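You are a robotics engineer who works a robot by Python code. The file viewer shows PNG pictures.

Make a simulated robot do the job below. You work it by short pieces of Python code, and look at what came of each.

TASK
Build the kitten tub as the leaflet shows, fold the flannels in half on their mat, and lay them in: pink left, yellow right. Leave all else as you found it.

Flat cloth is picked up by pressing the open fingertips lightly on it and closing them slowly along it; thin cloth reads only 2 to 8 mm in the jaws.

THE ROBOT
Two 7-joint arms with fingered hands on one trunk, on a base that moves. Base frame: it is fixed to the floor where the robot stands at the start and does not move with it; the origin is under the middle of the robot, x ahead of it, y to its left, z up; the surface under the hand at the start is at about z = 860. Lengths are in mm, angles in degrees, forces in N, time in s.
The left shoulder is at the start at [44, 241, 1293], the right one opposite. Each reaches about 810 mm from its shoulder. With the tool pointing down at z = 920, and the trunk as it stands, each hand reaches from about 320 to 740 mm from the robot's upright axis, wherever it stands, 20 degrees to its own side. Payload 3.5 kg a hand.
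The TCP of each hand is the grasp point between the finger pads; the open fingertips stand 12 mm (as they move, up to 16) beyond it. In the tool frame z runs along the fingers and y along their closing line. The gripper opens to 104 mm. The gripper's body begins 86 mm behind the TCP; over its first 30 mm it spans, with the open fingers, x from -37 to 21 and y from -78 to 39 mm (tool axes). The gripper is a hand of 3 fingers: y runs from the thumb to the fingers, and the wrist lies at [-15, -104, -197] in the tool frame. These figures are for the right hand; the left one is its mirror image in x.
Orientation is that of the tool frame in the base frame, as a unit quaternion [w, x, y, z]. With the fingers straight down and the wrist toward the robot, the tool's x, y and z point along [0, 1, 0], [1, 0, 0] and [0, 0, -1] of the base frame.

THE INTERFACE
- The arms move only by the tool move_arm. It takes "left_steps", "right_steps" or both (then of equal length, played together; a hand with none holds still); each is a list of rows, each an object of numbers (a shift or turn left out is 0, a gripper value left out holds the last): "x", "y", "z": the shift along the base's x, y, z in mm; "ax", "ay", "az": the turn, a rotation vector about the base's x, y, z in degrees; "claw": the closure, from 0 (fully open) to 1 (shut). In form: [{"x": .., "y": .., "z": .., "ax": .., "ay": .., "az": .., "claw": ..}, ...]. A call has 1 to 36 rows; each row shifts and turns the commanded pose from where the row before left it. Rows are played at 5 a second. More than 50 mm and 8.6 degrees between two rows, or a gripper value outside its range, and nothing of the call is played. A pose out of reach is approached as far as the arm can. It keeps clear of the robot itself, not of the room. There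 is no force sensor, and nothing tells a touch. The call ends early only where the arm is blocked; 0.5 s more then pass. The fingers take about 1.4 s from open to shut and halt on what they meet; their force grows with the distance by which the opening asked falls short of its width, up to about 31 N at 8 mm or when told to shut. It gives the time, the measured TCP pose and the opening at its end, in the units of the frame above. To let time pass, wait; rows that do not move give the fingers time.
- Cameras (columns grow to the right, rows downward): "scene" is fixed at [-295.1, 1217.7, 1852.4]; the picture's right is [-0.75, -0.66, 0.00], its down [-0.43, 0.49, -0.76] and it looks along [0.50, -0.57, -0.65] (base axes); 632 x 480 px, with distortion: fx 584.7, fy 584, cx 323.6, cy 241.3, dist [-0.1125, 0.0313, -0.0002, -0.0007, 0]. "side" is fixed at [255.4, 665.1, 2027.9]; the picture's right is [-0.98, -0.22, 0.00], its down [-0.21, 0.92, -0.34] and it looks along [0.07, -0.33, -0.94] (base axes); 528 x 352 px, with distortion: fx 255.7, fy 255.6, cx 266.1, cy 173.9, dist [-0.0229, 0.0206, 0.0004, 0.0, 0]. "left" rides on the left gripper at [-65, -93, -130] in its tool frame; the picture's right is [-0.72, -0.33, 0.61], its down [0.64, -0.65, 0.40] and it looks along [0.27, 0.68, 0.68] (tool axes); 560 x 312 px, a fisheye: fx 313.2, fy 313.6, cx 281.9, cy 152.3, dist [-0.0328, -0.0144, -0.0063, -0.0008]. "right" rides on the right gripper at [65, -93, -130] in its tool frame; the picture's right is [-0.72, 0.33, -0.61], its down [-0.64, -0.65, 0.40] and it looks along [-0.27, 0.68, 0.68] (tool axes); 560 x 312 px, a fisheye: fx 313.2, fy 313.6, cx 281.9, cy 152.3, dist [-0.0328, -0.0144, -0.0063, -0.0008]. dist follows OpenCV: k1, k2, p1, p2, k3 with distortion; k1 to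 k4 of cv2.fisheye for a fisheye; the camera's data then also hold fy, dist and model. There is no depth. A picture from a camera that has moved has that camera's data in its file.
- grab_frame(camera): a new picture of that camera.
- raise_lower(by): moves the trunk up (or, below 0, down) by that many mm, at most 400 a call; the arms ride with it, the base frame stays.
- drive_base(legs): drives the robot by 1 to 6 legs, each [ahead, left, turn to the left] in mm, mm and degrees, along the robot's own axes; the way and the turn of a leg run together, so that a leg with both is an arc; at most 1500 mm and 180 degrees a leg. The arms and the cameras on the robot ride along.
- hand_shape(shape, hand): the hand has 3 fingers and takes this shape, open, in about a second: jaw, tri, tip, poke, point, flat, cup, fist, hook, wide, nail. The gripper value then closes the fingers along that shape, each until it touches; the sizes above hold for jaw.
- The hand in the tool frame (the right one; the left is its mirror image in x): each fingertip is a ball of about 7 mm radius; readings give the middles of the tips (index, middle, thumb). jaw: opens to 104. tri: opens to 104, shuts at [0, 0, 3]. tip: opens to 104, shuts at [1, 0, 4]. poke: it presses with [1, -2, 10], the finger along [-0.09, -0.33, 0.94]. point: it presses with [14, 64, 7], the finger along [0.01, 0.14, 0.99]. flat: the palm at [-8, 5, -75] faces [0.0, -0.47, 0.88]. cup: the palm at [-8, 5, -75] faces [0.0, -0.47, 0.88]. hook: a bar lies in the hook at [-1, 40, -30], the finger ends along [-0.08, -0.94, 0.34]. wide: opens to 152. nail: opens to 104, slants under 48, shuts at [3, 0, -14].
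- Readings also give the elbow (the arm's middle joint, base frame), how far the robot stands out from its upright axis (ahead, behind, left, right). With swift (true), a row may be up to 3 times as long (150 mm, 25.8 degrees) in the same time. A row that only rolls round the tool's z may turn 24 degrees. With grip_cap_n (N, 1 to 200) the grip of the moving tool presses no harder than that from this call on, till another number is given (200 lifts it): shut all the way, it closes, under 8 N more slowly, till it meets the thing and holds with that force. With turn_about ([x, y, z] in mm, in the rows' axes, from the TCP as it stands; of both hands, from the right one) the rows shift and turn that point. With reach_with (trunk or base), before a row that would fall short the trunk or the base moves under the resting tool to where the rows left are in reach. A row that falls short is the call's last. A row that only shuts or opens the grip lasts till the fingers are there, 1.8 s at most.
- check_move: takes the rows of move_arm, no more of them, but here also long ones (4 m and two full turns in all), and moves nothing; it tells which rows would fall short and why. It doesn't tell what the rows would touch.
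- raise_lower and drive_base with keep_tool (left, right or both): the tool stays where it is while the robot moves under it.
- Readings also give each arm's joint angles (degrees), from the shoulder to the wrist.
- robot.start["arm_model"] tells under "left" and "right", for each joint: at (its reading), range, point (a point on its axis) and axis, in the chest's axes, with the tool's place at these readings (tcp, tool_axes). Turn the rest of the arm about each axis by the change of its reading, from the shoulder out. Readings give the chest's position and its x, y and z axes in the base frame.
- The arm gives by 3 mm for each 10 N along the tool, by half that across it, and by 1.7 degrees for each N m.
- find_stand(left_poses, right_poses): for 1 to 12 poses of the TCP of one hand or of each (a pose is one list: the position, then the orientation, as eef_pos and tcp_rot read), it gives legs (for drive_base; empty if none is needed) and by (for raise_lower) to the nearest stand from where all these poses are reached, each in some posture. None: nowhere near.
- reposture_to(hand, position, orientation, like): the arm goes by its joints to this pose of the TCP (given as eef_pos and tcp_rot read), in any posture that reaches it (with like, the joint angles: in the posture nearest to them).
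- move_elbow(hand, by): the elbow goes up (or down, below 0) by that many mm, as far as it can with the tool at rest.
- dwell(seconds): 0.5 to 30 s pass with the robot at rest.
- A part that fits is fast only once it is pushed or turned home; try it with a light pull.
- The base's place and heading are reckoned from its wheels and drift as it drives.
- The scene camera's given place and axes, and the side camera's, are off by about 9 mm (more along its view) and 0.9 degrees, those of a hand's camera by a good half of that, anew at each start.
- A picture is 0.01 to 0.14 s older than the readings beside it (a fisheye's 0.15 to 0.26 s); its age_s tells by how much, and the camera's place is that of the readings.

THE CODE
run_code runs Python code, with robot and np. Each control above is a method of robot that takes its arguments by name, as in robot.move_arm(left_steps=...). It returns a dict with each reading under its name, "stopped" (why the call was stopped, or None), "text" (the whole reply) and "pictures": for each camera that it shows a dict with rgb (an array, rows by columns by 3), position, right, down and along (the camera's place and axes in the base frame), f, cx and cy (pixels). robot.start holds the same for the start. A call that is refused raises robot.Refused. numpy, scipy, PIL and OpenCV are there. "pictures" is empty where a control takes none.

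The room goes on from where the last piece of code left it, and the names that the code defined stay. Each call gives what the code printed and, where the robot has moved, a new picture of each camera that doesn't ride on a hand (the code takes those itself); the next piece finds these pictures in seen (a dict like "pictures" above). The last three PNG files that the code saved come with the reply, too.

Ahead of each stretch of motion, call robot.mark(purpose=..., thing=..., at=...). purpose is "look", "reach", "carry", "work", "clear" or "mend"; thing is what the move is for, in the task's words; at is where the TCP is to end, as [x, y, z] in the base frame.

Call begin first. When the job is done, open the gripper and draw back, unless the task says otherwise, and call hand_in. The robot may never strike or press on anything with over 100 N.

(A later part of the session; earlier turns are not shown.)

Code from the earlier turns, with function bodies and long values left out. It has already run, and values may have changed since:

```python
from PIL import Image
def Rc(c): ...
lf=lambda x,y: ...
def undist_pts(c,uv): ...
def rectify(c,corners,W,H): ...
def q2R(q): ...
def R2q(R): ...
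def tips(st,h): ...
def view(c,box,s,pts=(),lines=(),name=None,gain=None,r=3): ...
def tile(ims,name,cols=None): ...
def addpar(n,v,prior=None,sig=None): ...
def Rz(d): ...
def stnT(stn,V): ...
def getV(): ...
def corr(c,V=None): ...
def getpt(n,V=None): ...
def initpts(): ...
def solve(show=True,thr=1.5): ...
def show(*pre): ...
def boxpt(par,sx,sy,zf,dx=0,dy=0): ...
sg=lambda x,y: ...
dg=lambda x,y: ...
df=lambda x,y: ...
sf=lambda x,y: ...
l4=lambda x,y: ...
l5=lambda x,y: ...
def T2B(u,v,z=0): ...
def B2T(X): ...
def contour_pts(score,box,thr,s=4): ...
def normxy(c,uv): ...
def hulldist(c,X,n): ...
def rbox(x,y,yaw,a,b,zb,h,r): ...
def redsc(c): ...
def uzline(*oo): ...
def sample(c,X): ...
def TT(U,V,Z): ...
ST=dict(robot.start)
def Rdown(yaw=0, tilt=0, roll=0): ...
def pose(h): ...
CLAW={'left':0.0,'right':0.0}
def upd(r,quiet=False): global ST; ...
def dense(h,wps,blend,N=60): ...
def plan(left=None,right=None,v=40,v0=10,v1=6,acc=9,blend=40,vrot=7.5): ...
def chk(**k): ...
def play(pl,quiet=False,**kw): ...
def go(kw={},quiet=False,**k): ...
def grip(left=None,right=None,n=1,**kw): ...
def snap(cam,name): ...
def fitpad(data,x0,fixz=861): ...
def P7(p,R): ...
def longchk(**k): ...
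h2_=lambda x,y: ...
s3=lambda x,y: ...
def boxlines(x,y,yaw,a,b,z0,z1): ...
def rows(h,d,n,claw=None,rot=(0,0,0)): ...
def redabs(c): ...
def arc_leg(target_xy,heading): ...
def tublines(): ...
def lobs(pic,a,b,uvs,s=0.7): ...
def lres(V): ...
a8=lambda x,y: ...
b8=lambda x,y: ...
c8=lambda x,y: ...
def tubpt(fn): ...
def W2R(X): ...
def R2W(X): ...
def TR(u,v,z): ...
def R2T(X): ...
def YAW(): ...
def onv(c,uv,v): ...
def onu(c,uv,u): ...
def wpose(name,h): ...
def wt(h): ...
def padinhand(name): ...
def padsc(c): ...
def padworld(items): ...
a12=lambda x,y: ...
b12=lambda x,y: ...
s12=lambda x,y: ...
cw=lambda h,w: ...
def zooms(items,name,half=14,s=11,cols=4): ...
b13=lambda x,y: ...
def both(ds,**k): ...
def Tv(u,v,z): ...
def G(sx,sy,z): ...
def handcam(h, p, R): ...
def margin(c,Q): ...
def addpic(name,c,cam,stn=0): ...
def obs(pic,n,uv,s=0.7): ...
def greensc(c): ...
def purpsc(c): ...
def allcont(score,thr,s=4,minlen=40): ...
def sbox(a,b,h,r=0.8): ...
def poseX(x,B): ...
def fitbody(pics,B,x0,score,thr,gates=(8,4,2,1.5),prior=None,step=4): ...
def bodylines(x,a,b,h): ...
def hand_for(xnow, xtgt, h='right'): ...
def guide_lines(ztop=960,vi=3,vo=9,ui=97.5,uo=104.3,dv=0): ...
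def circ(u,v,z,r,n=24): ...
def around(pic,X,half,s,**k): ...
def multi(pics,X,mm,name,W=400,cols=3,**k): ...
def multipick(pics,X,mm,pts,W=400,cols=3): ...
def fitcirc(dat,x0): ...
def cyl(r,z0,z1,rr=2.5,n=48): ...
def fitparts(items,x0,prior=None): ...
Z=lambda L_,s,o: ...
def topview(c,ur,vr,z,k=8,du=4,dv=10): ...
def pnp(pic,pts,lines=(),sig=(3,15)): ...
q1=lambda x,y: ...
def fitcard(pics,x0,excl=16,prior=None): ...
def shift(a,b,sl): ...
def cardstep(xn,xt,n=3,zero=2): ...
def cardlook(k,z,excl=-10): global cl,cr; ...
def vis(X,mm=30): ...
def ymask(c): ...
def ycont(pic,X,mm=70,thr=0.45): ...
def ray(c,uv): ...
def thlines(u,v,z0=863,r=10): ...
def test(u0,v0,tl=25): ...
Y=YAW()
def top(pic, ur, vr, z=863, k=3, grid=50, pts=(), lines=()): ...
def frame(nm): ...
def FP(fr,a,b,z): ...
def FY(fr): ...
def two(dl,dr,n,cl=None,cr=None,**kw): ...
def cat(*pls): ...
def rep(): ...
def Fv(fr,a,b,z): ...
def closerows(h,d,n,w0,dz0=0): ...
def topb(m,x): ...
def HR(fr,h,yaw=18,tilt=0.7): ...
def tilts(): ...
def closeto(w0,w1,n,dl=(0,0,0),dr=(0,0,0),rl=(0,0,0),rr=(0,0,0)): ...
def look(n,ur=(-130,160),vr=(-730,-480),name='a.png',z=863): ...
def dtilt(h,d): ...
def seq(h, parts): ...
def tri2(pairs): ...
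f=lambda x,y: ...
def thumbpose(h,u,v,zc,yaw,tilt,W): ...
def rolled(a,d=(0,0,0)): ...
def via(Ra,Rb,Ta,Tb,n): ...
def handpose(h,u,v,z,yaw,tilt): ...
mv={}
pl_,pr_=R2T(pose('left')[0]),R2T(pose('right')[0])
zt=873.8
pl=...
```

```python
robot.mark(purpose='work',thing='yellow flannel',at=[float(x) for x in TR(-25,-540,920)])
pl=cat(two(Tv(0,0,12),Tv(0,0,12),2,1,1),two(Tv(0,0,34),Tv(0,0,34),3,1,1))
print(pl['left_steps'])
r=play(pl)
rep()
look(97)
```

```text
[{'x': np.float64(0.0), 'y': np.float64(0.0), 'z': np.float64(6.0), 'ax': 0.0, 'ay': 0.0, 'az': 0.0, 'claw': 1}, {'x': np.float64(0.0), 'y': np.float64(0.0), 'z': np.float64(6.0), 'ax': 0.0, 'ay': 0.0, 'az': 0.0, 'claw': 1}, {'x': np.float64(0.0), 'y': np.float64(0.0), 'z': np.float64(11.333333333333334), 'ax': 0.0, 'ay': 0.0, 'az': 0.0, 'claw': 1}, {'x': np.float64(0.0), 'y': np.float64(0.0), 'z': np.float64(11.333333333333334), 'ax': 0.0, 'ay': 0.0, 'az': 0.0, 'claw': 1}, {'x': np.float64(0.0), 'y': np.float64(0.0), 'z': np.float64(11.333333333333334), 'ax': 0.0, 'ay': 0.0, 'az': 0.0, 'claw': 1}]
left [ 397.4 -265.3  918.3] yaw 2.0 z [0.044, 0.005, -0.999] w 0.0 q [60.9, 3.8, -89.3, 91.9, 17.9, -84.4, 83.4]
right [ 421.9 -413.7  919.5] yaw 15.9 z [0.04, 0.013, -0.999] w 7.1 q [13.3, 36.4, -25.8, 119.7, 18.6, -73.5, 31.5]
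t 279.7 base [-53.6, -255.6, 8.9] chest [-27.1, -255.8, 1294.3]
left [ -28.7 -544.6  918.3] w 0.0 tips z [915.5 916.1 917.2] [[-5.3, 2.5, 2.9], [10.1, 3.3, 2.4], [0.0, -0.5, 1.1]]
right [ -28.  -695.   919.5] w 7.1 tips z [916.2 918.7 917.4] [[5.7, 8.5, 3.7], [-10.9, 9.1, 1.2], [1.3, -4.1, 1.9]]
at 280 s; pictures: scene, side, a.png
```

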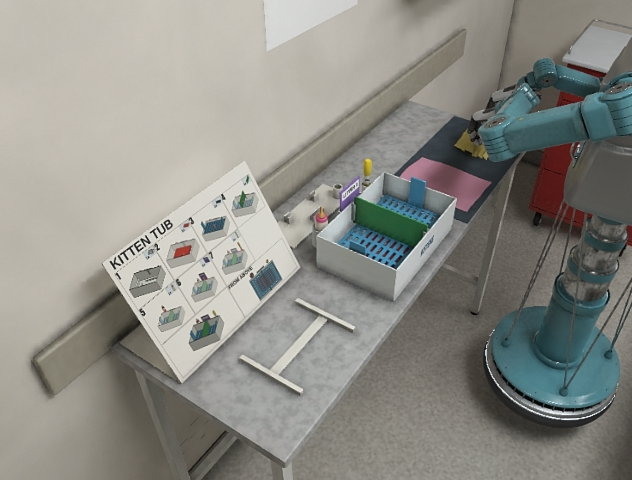

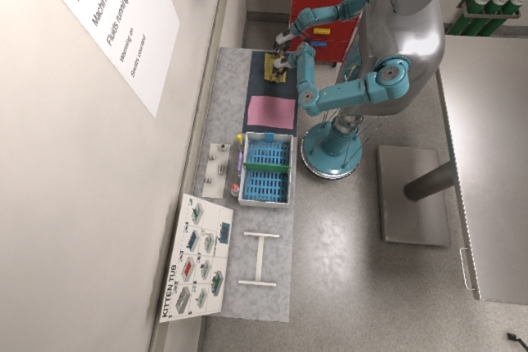

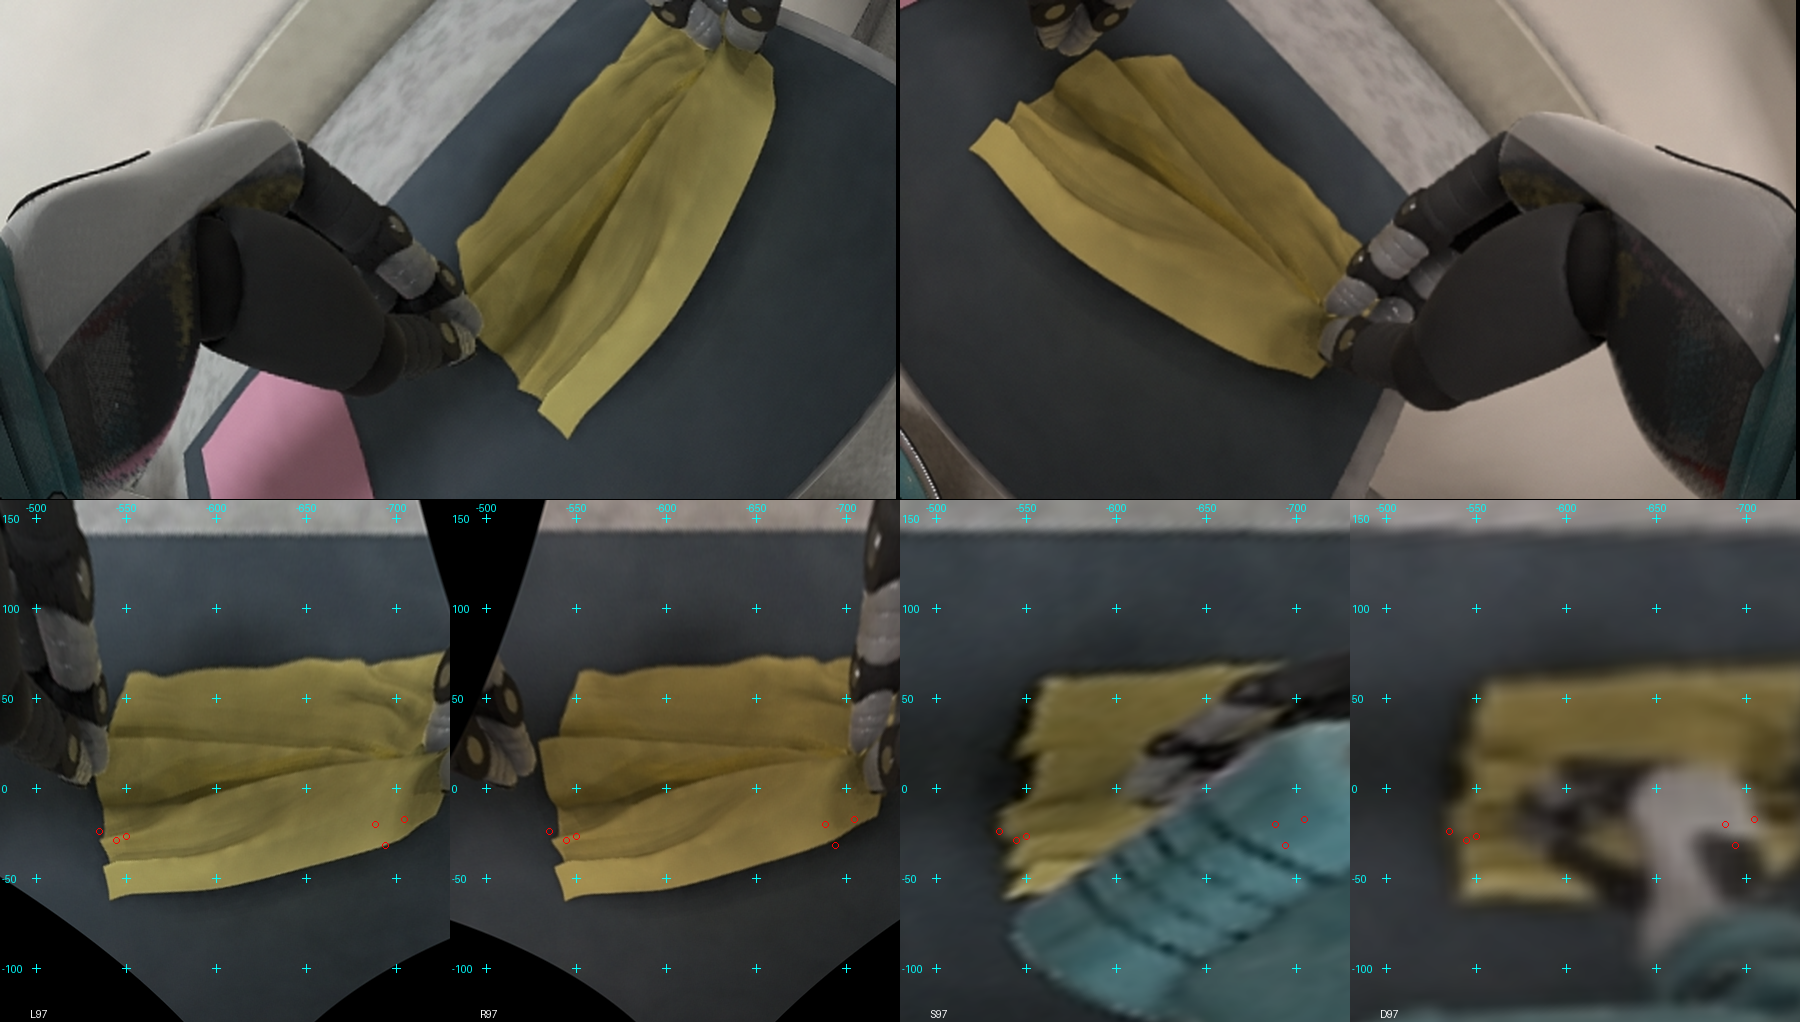

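```python
a=view(snap('left','L98'),(270,130,390,290),5.5); b=view(snap('right','R98'),(30,10,200,130),5.5)
W=Image.new('RGB',(a.width+b.width+10,max(a.height,b.height))); W.paste(a,(0,0)); W.paste(b,(a.width+10,0)); W.save('a.png')
```

```text
at 280 s; pictures: a.png
```

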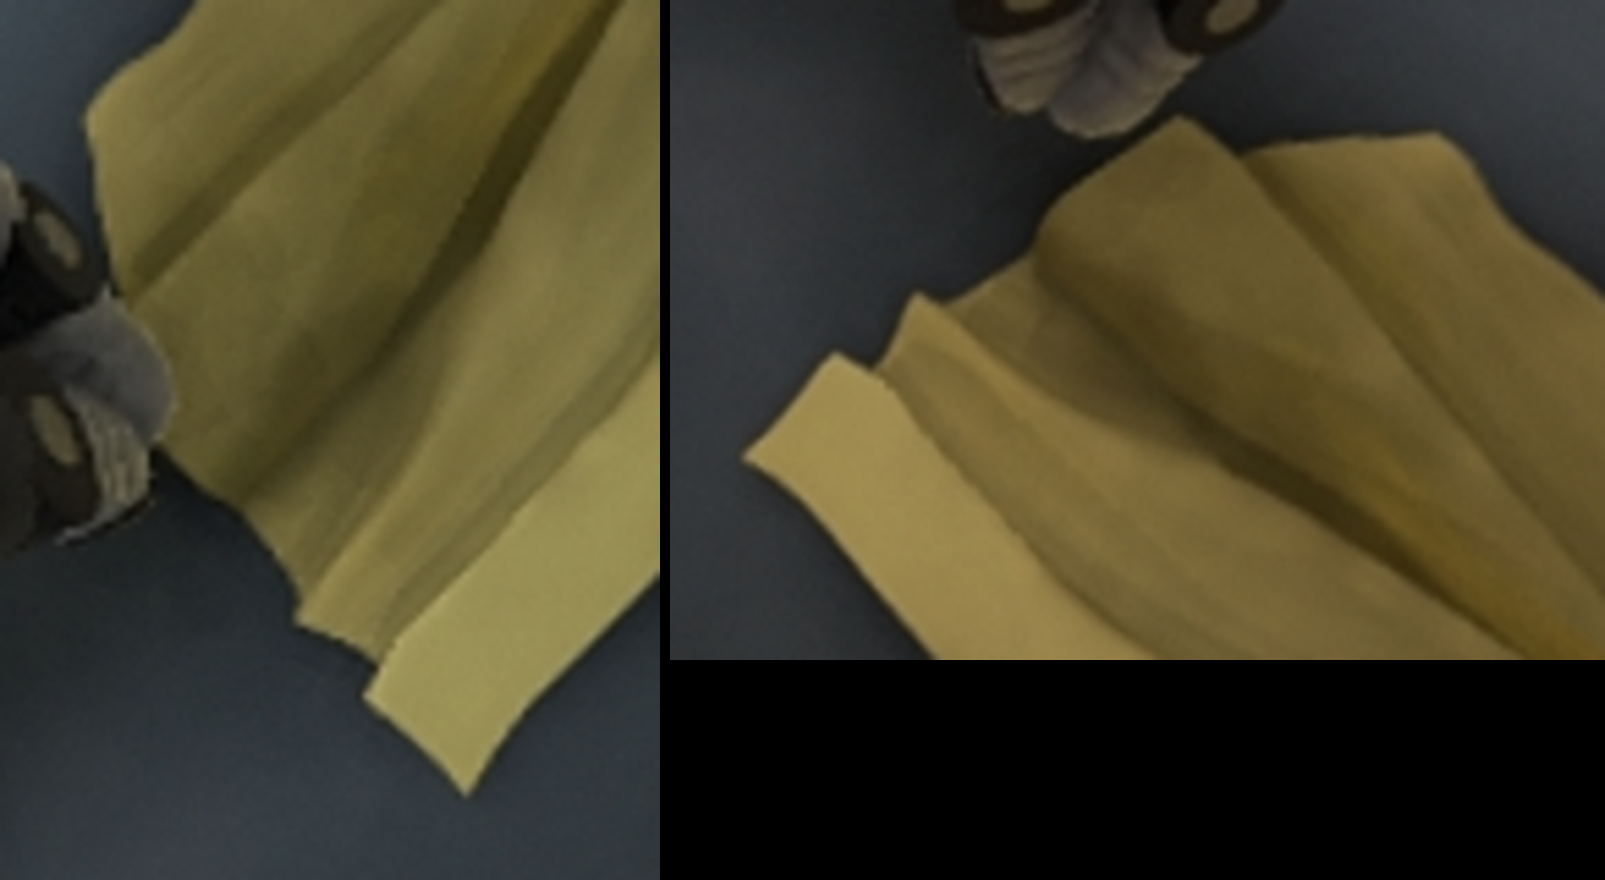

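```python
fl=lambda x,y:(270+x/5.5-0.5,130+y/5.5-0.5); fr=lambda x,y:(30+(x-670)/5.5-0.5,10+y/5.5-0.5)
for n,(l,r_) in dict(c0=((466,797),(743,458)),c1=((363,695),(835,352)),c3=((295,622),(917,292)),c5=((228,498),(1036,245)),far=((88,122),(1445,135))).items():
    print(n,tri2([('L98',fl(*l)),('R98',fr(*r_))]))
```

```text
c0 (array([ -57.1, -536.6,  850.3]), 0.2)
c1 (array([ -42.3, -536.6,  861.1]), 0.2)
c3 (array([ -26.1, -533.6,  858.7]), 0.2)
c5 (array([  -3.8, -534.6,  856.5]), 0.5)
far (array([  72.7, -549. ,  855.2]), 1.2)
at 280 s; pictures: none, as the robot has not moved
```

```python
a=view(snap('left','L98'),(370,0,510,130),6); b=view(snap('right','R98'),(200,140,340,260),6)
W=Image.new('RGB',(a.width+b.width+10,max(a.height,b.height))); W.paste(a,(0,0)); W.paste(b,(a.width+10,0)); W.save('a.png')
```

```text
at 280 s; pictures: a.png
```

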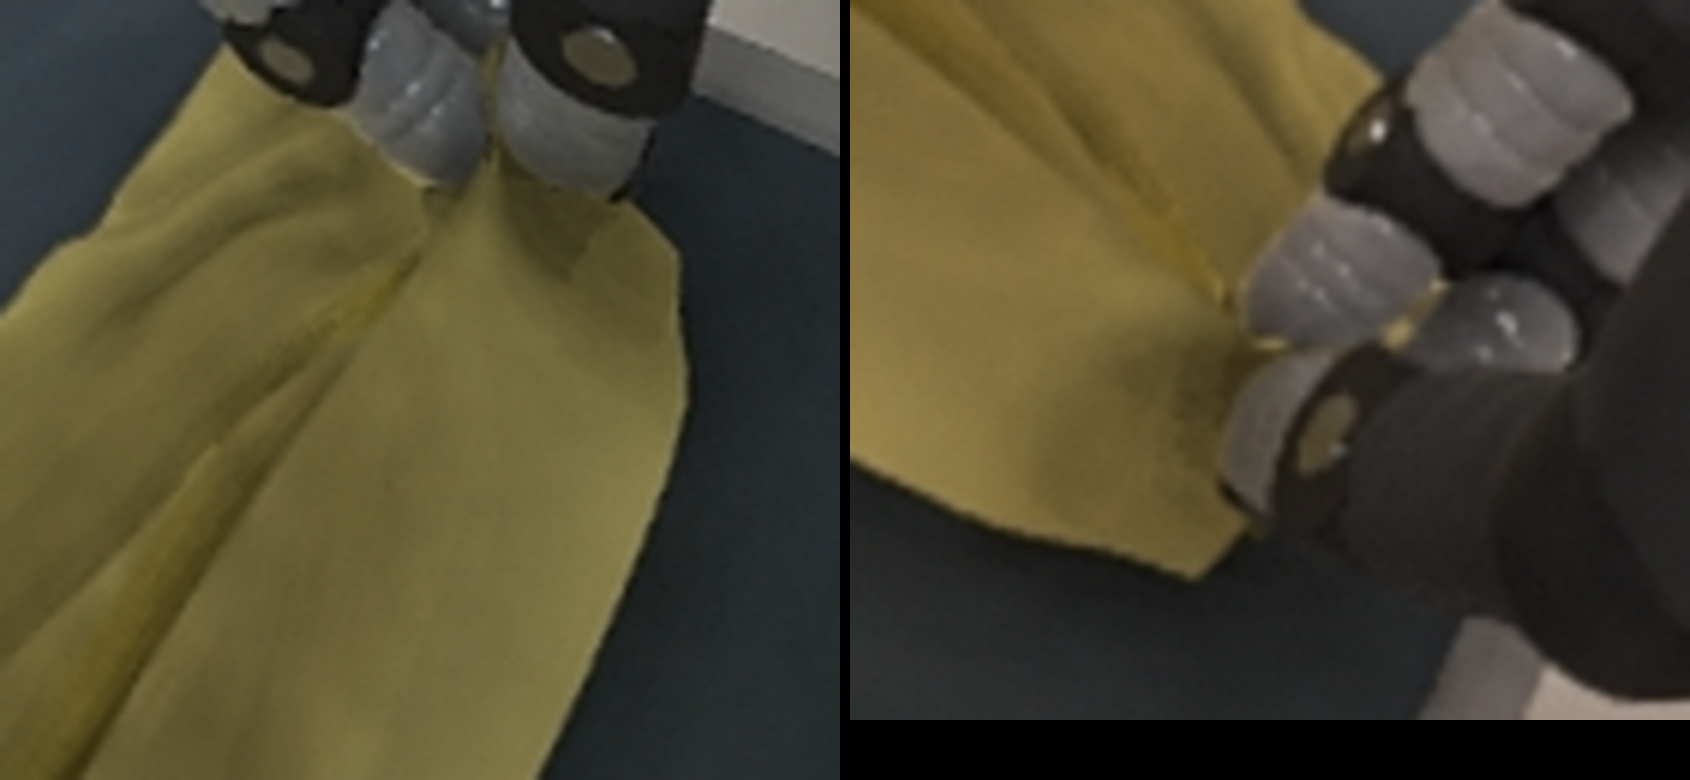

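```python
fl=lambda x,y:(370+x/6-0.5,0+y/6-0.5); fr=lambda x,y:(200+(x-850)/6-0.5,140+y/6-0.5)
print('flap corner',tri2([('L98',fl(678,255)),('R98',fr(1197,580))]))
print('apex',tri2([('L98',fl(490,125)),('R98',fr(1268,345))]))
print([R2T(x).round(1) for x in tips(ST,'right')])
```

```text
flap corner (array([ -24.6, -711.3,  877.3]), 0.1)
apex (array([ -23.8, -690.3,  914. ]), 0.9)
[array([ -20.1, -688.3,  916.2]), array([ -17.6, -704.8,  918.7]), array([ -32.1, -694.2,  917.4])]
at 280 s; pictures: none, as the robot has not moved
```

```python
robot.mark(purpose='mend',thing='yellow flannel',at=[float(x) for x in TR(-54,-557,876)])
p,R=handpose('left',-54,-557,890,-7,2.5)
p1,_=handpose('left',-48,-551,902,-7,2.5)
r=go(left=[(p1,R,cw('left',14)),(p,R,cw('left',16))],v=14,blend=10)
rep()
look(99)
```

```text
left [ 373.1 -280.8  890.5] yaw 2.0 z [0.044, 0.005, -0.999] w 14.8 q [57.0, 1.5, -92.0, 90.5, 13.6, -84.5, 86.4]
right [ 421.8 -413.5  919.3] yaw 16.0 z [0.037, 0.012, -0.999] w 7.1 q [13.3, 36.4, -25.9, 119.7, 18.5, -73.5, 31.5]
t 280.9 base [-53.6, -255.6, 8.9] chest [-27.1, -255.8, 1294.3]
left [ -55.1 -556.1  890.5] w 14.8 tips z [887.1 887.1 886. ] [[-5.3, 14.9, 4.0], [11.6, 14.7, 4.1], [0.0, -16.9, 3.8]]
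right [ -28.1 -694.8  919.3] w 7.1 tips z [915.9 918.4 917.2] [[5.7, 8.5, 3.7], [-10.9, 9.1, 1.2], [1.3, -4.1, 1.9]]
at 281 s; pictures: scene, side, a.png
```

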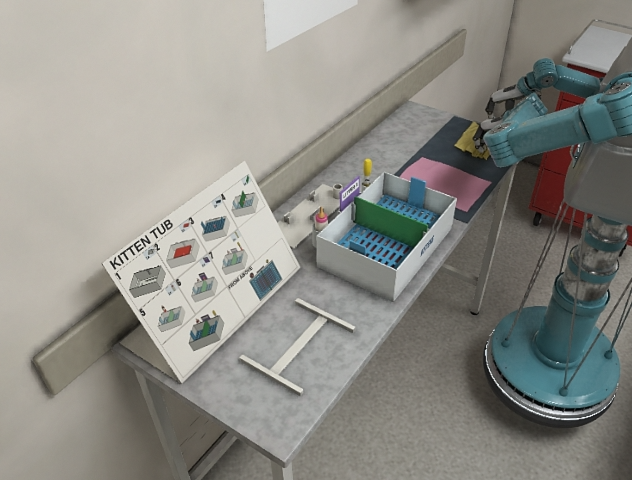

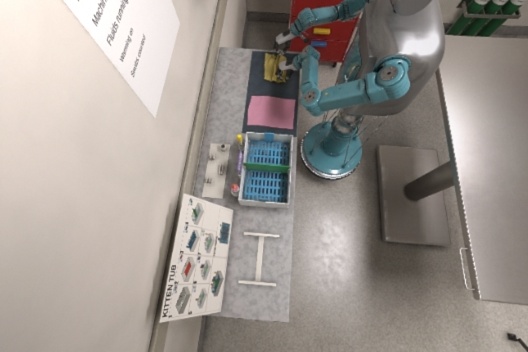

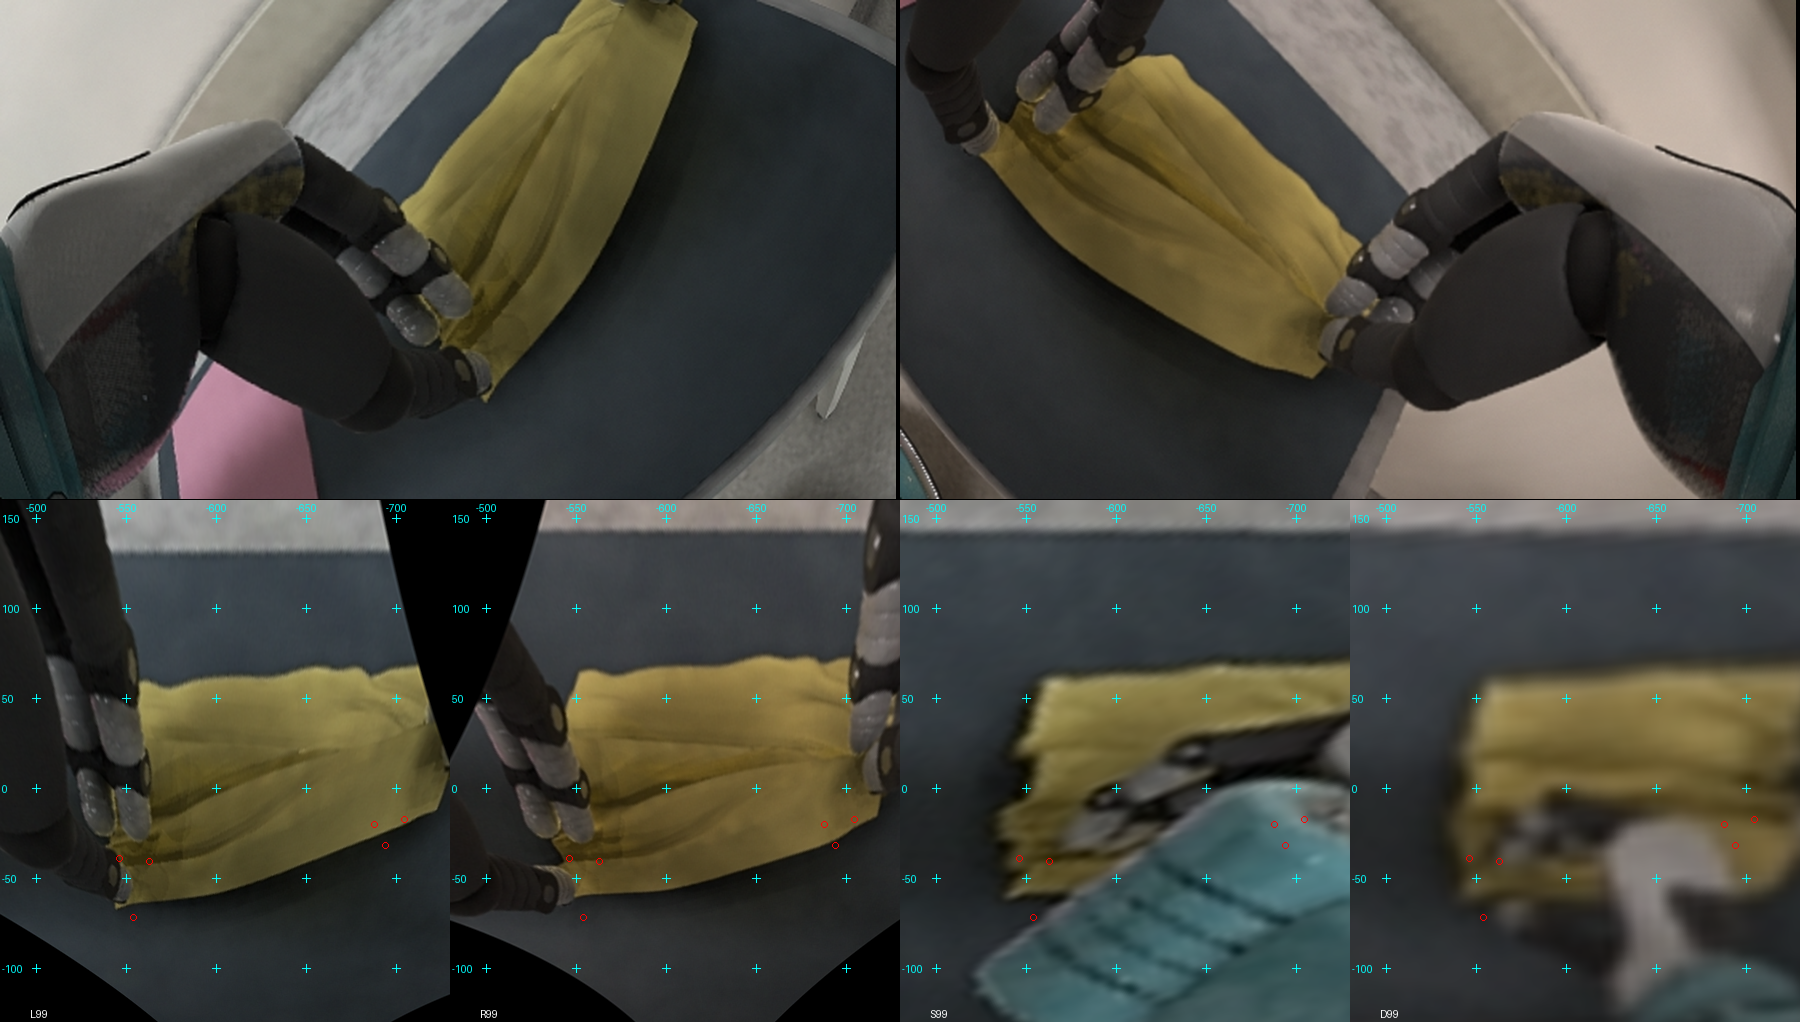

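```python
r=play(dict(left_steps=seq('left',[(3,Tv(2.5,0,-15.3),16,0),(1,Tv(0,0,0),16,0)])),grip_cap_n=20)
rep()
a=view(snap('left','L100'),(200,130,360,280),5); b=view(snap('right','R100'),(20,10,180,160),5)
r=play(dict(left_steps=seq('left',[(5,Tv(7,0,0),2,0),(2,Tv(1,0,1),0,0)])),grip_cap_n=20)
rep()
c=view(snap('left','L101'),(200,130,360,280),5); d=view(snap('right','R101'),(20,10,180,160),5)
W=Image.new('RGB',(1610,1510)); W.paste(a,(0,0)); W.paste(b,(810,0)); W.paste(c,(0,760)); W.paste(d,(810,760)); W.save('a.png')
```

```text
left [ 376.8 -281.   875.9] yaw 2.0 z [0.042, 0.004, -0.999] w 14.5 q [55.8, 1.2, -92.5, 87.9, 12.5, -82.0, 86.4]
right [ 421.7 -413.6  919.3] yaw 15.9 z [0.04, 0.01, -0.999] w 7.1 q [13.3, 36.4, -25.9, 119.6, 18.5, -73.5, 31.5]
t 282.8 base [-53.5, -255.6, 8.9] chest [-27.3, -255.9, 1294.3]
left [ -51.5 -556.9  875.9] w 14.5 tips z [872.5 872.5 872.9] [[-5.3, 14.9, 4.0], [11.6, 14.7, 4.1], [-0.8, -16.1, 2.3]]
right [ -28.2 -694.9  919.3] w 7.1 tips z [915.9 918.5 917.2] [[5.7, 8.5, 3.7], [-10.9, 9.1, 1.2], [1.3, -4.1, 1.9]]
left [ 385.6 -280.4  876.5] yaw 1.9 z [0.045, -0.002, -0.999] w 4.8 q [57.0, 1.0, -93.0, 86.4, 13.5, -80.4, 86.8]
right [ 421.8 -413.6  919.3] yaw 15.9 z [0.04, 0.01, -0.999] w 7.1 q [13.3, 36.4, -25.8, 119.7, 18.6, -73.6, 31.5]
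t 284.7 base [-53.5, -255.6, 8.9] chest [-27.0, -255.8, 1293.8]
left [ -42.7 -557.7  876.5] w 4.8 tips z [873.5 875.  875.8] [[-6.1, 8.4, 3.4], [11.1, 5.6, 1.7], [-0.6, -3.9, 0.5]]
right [ -28.1 -694.9  919.3] w 7.1 tips z [915.9 918.5 917.2] [[5.7, 8.5, 3.7], [-10.9, 9.1, 1.2], [1.3, -4.1, 1.9]]
at 285 s; pictures: scene, side, a.png
```

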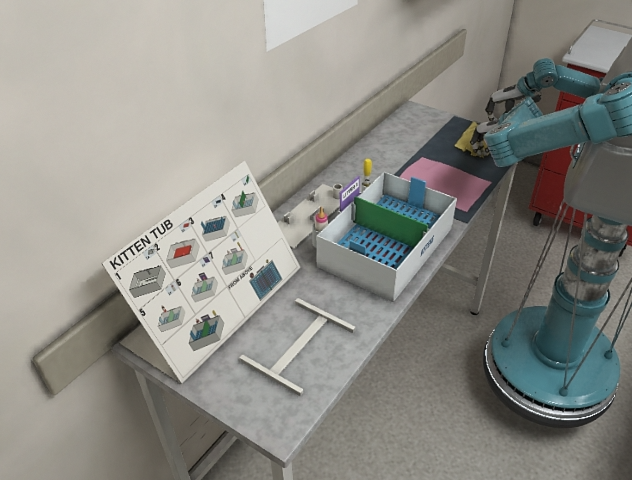

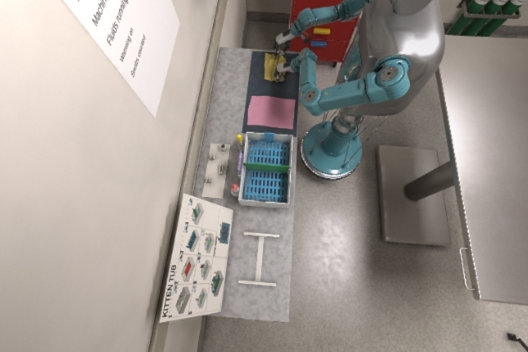

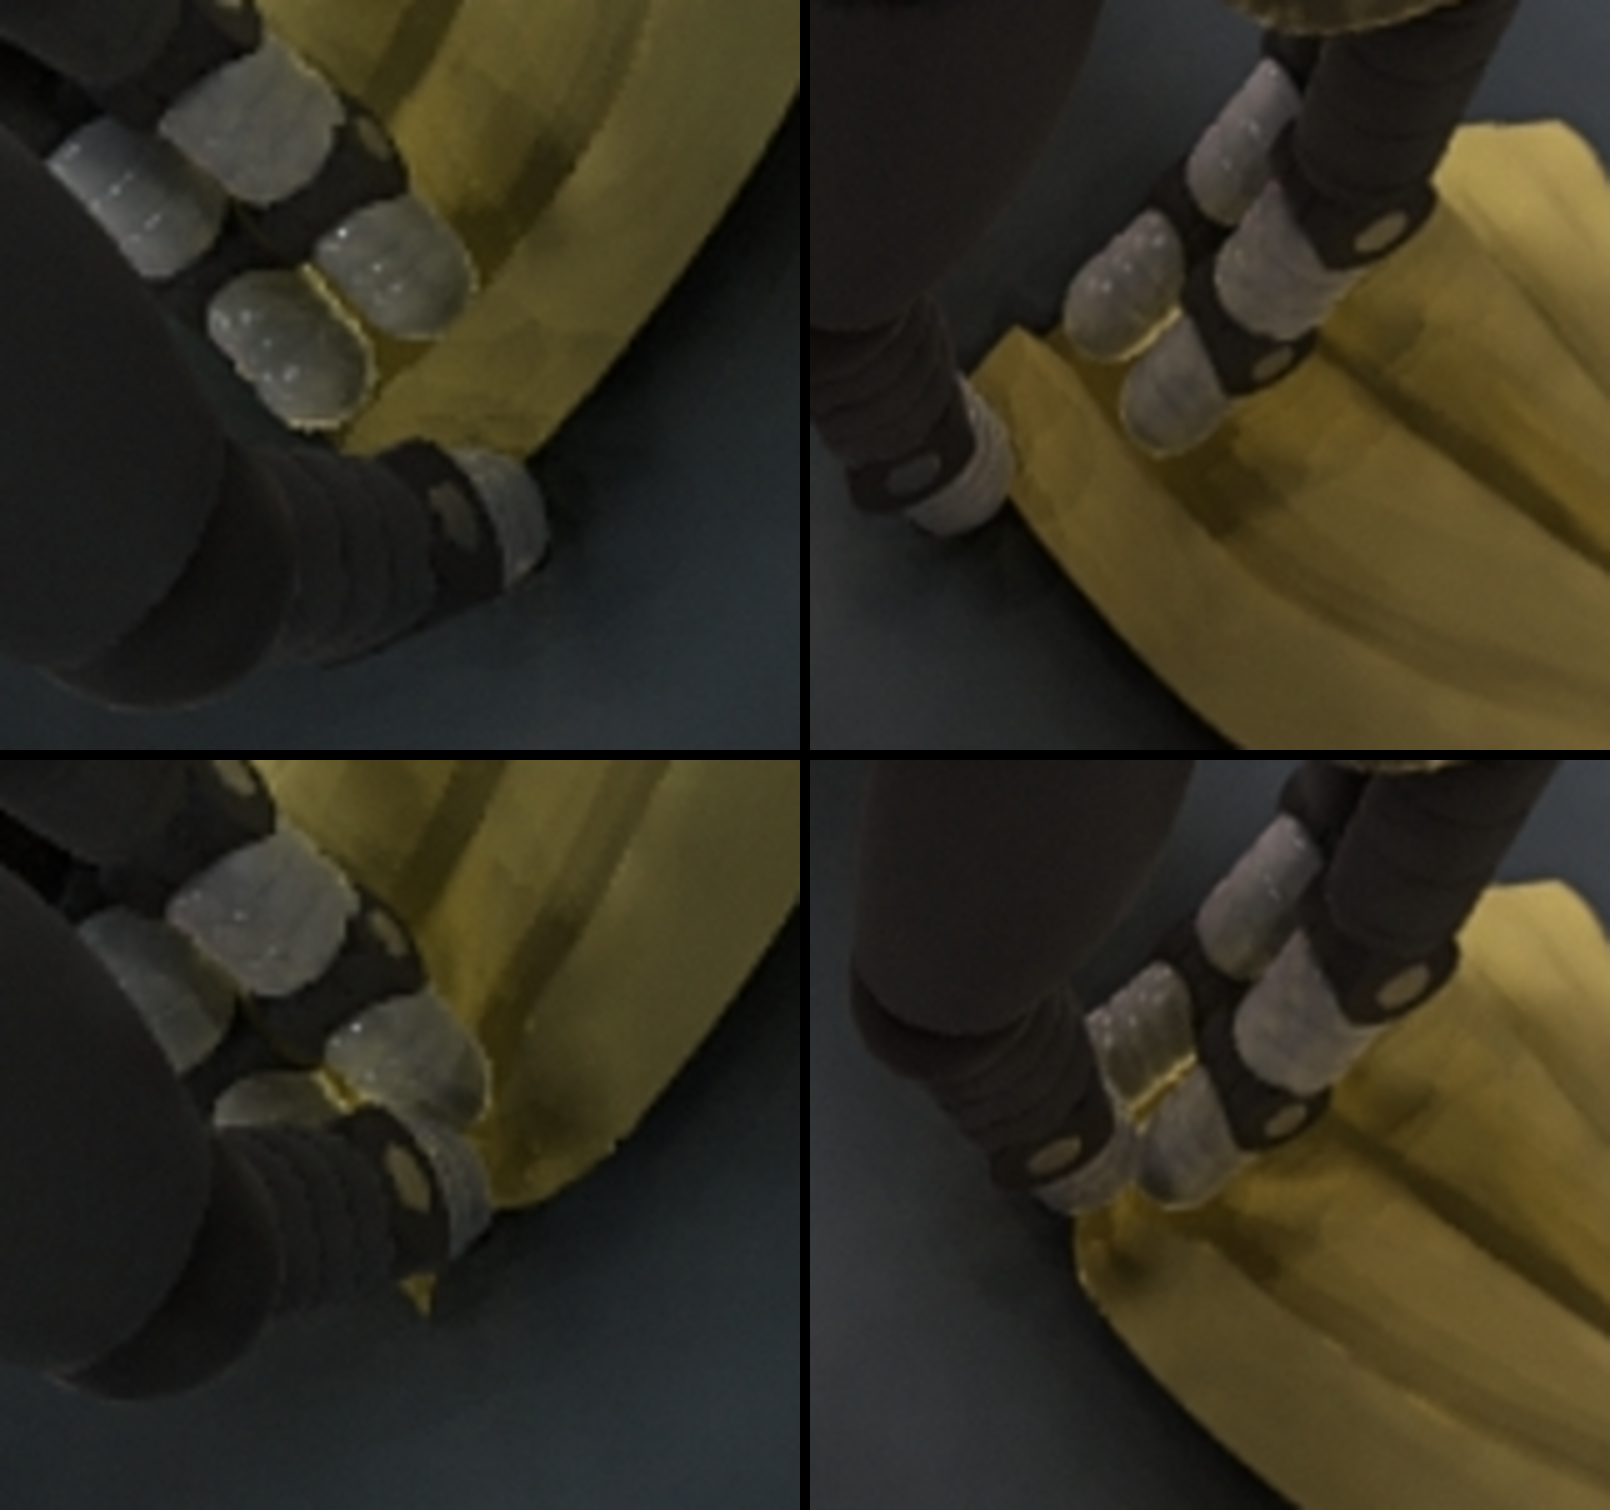

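```python
robot.mark(purpose='work',thing='yellow flannel',at=[float(x) for x in TR(-40,-553,906)])
r=play(dict(left_steps=seq('left',[(2,Tv(0,0,6),0,0),(3,Tv(3,4,24),0,0)])))
rep()
look(102)
```

```text
left [ 387.7 -274.4  905. ] yaw 1.9 z [0.045, -0.002, -0.999] w 2.0 q [59.1, 2.4, -90.4, 91.0, 15.7, -84.1, 85.0]
right [ 421.8 -413.6  919.2] yaw 15.8 z [0.04, 0.01, -0.999] w 7.1 q [13.3, 36.4, -25.8, 119.7, 18.6, -73.6, 31.5]
t 286.9 base [-53.6, -255.6, 8.9] chest [-27.0, -255.7, 1293.8]
left [ -39.7 -552.1  905. ] w 2.0 tips z [902.  902.2 903.9] [[-6.1, 8.4, 3.4], [10.4, 5.6, 3.0], [1.0, -3.7, 0.9]]
right [ -28.1 -694.9  919.2] w 7.1 tips z [915.8 918.4 917.1] [[5.7, 8.5, 3.7], [-10.9, 9.1, 1.2], [1.3, -4.1, 1.9]]
at 288 s; pictures: scene, side, a.png
```

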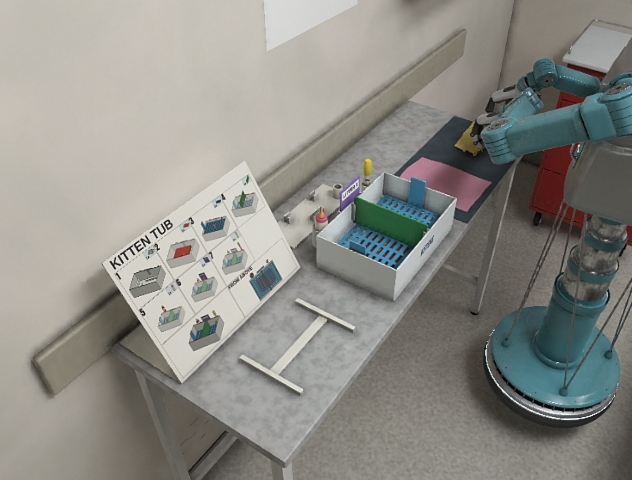

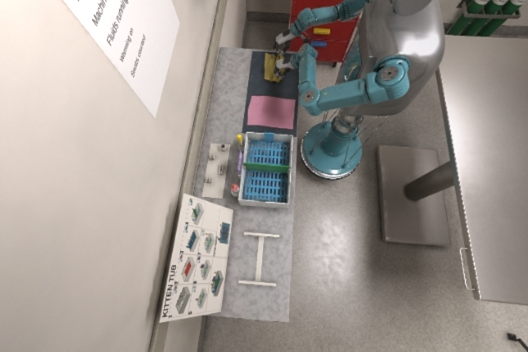

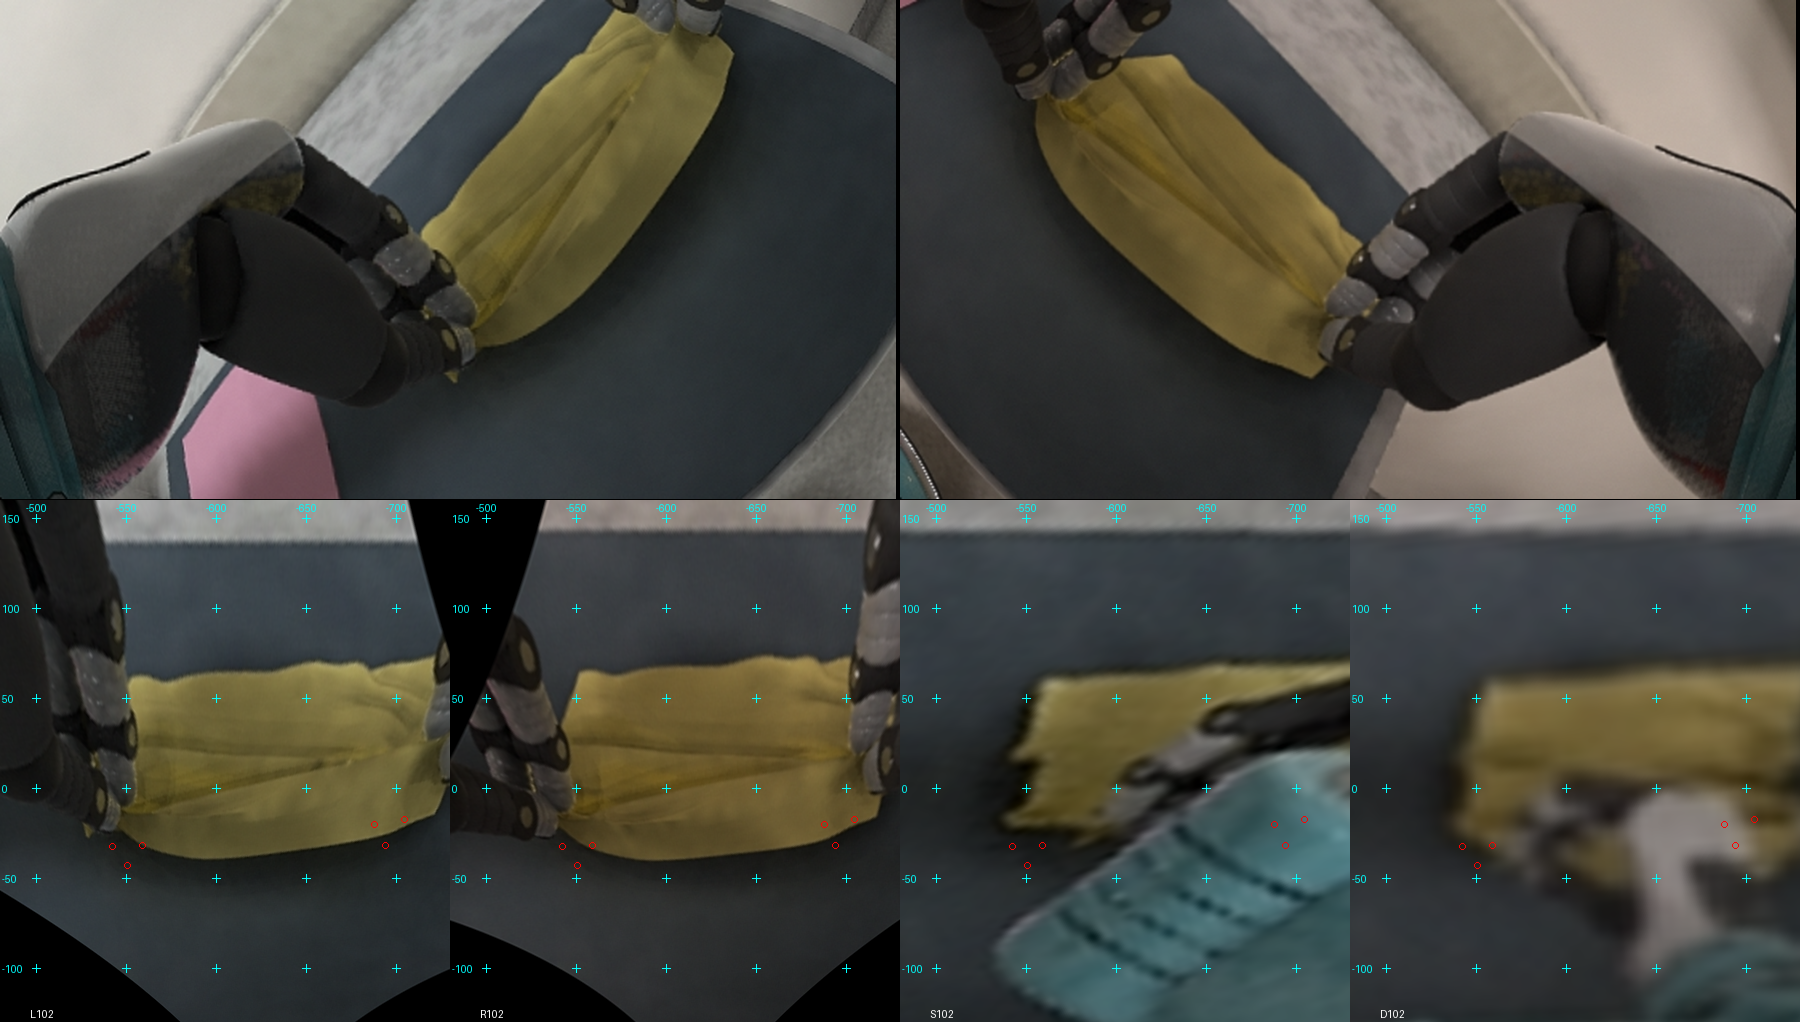

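```python
robot.mark(purpose='work',thing='yellow flannel',at=[float(x) for x in TR(-55,-532,1105)])
RL=Rdown(Y-7,2.5); RR=Rdown(Y+7,2.5)
pl=plan(left=[(TR(-25,-546,985),RL,1),(TR(-50,-532,1105),RL,1)],right=[(TR(-25,-692,972),RR,1),(TR(-50,-679,1087),RR,1)],v=20,v0=8,v1=5,acc=5,blend=50)
c=robot.check_move(**pl); print(c['text'][:300])
r=play(pl)
rep()
look(103)
```

```text
every row is in reach
left fingertips at the last pose, as now bent (base frame): [[383.0, -263.0, 1103.0], [381.0, -246.0, 1103.0], [372.0, -256.0, 1105.0]]
right fingertips at the last pose, as now bent (base frame): [[406.0, -394.0, 1085.0], [410.0, -410.0, 1086.0], [393.0, -402.0, 1086.0]]
left [ 375.5 -256.8 1107.9] yaw 2.0 z [0.04, 0.004, -0.999] w 2.0 q [82.5, 4.9, -78.9, 109.4, 41.9, -103.9, 85.9]
right [ 398.  -401.5 1087.6] yaw 16.3 z [0.041, 0.012, -0.999] w 7.1 q [35.7, 38.3, -23.6, 136.8, 36.2, -105.1, 39.8]
t 292.1 base [-53.6, -255.6, 8.9] chest [-27.4, -255.9, 1294.8]
left [ -49.  -532.8 1107.9] w 2.0 tips z [1104.8 1105.1 1106.9] [[-6.1, 8.4, 3.4], [10.4, 5.6, 3.0], [1.0, -3.7, 0.9]]
right [ -49.7 -679.2 1087.6] w 7.1 tips z [1084.3 1086.8 1085.5] [[5.7, 8.5, 3.7], [-10.9, 9.1, 1.2], [1.3, -4.1, 1.9]]
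at 294 s; pictures: scene, side, a.png
```

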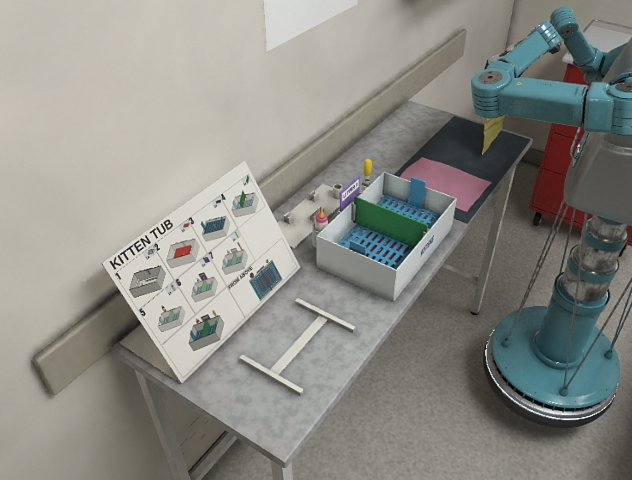

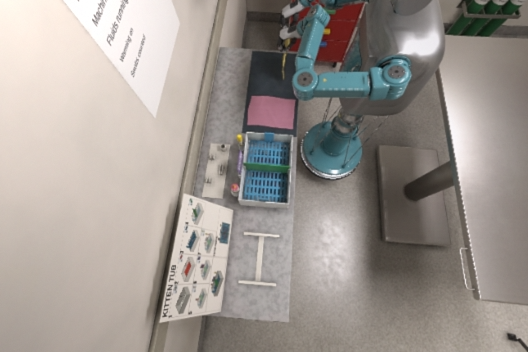

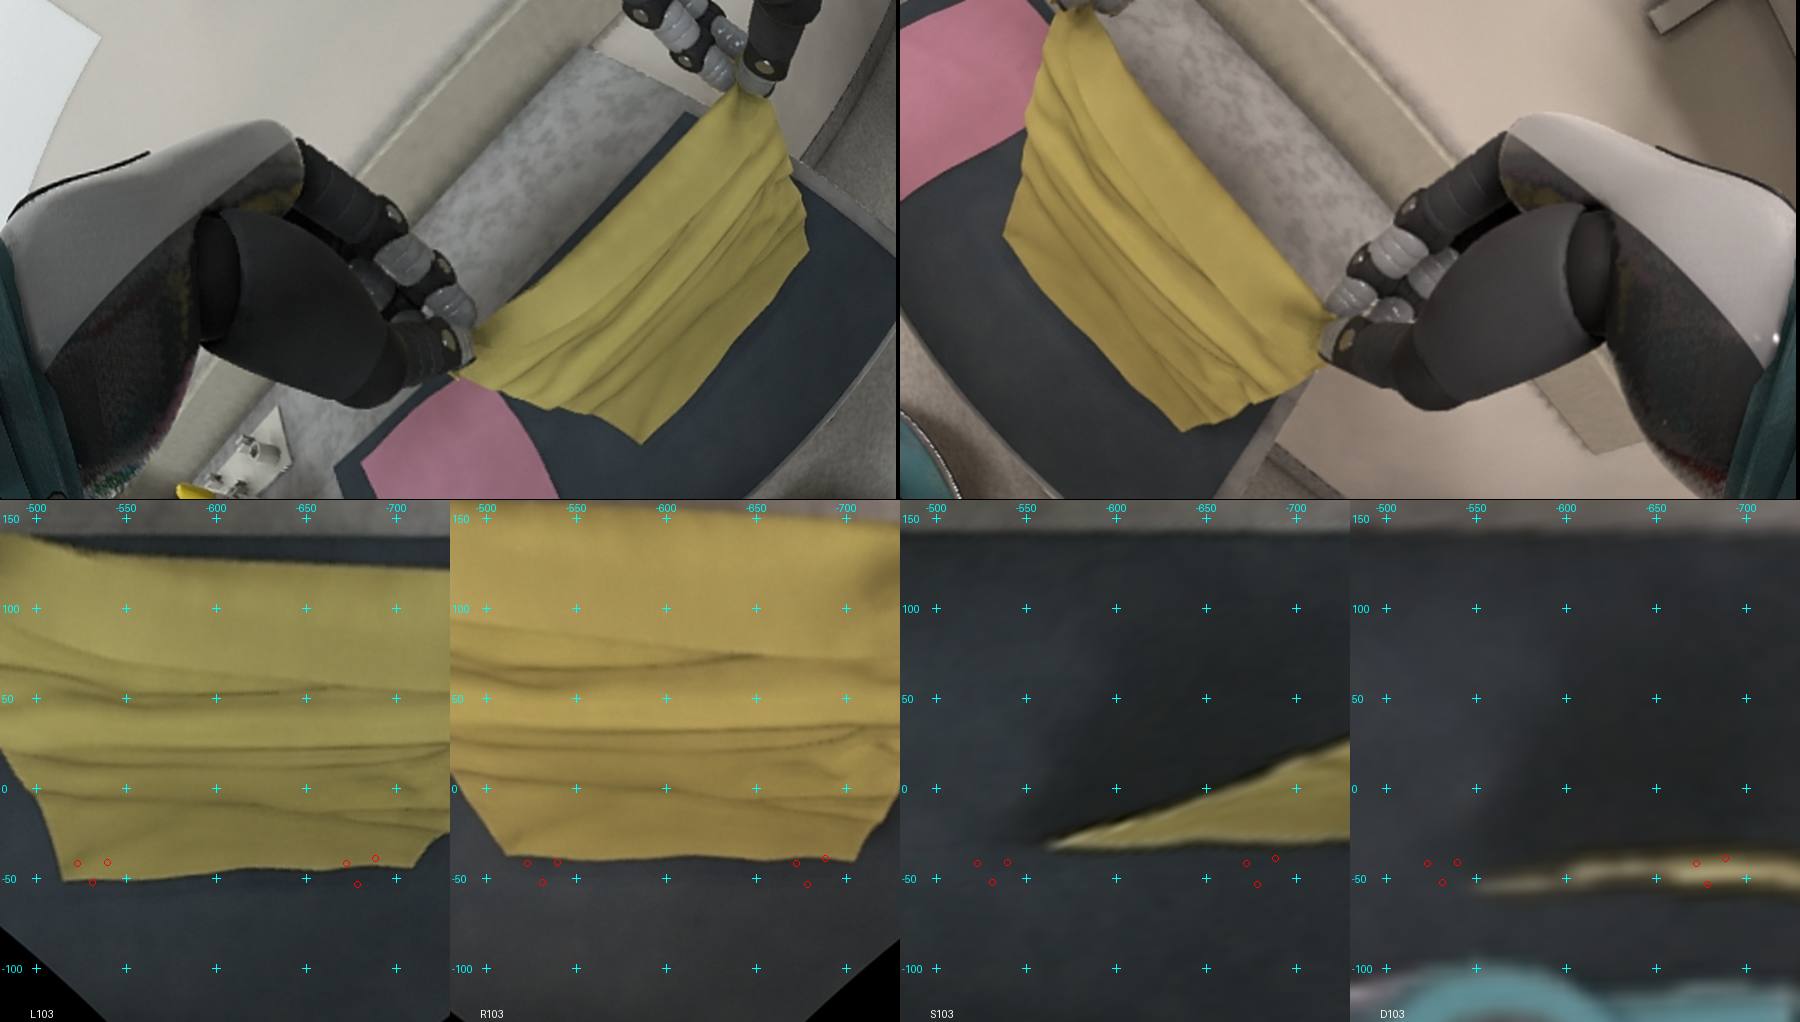

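```python
cL=snap('left','L104'); cR=snap('right','R104'); cS=snap('scene','S104'); cD=snap('side','D104')
W=Image.new('RGB',(1800,1500))
W.paste(view(cL,(260,20,530,300),3.2),(0,0)); W.paste(view(cR,(30,0,300,280),3.2),(900,0))
W.paste(view(cS,(460,100,540,170),8),(0,910)); W.paste(view(cD,(250,30,330,100),8),(900,910))
W.save('a.png')
```

```text
at 297 s; pictures: a.png
```

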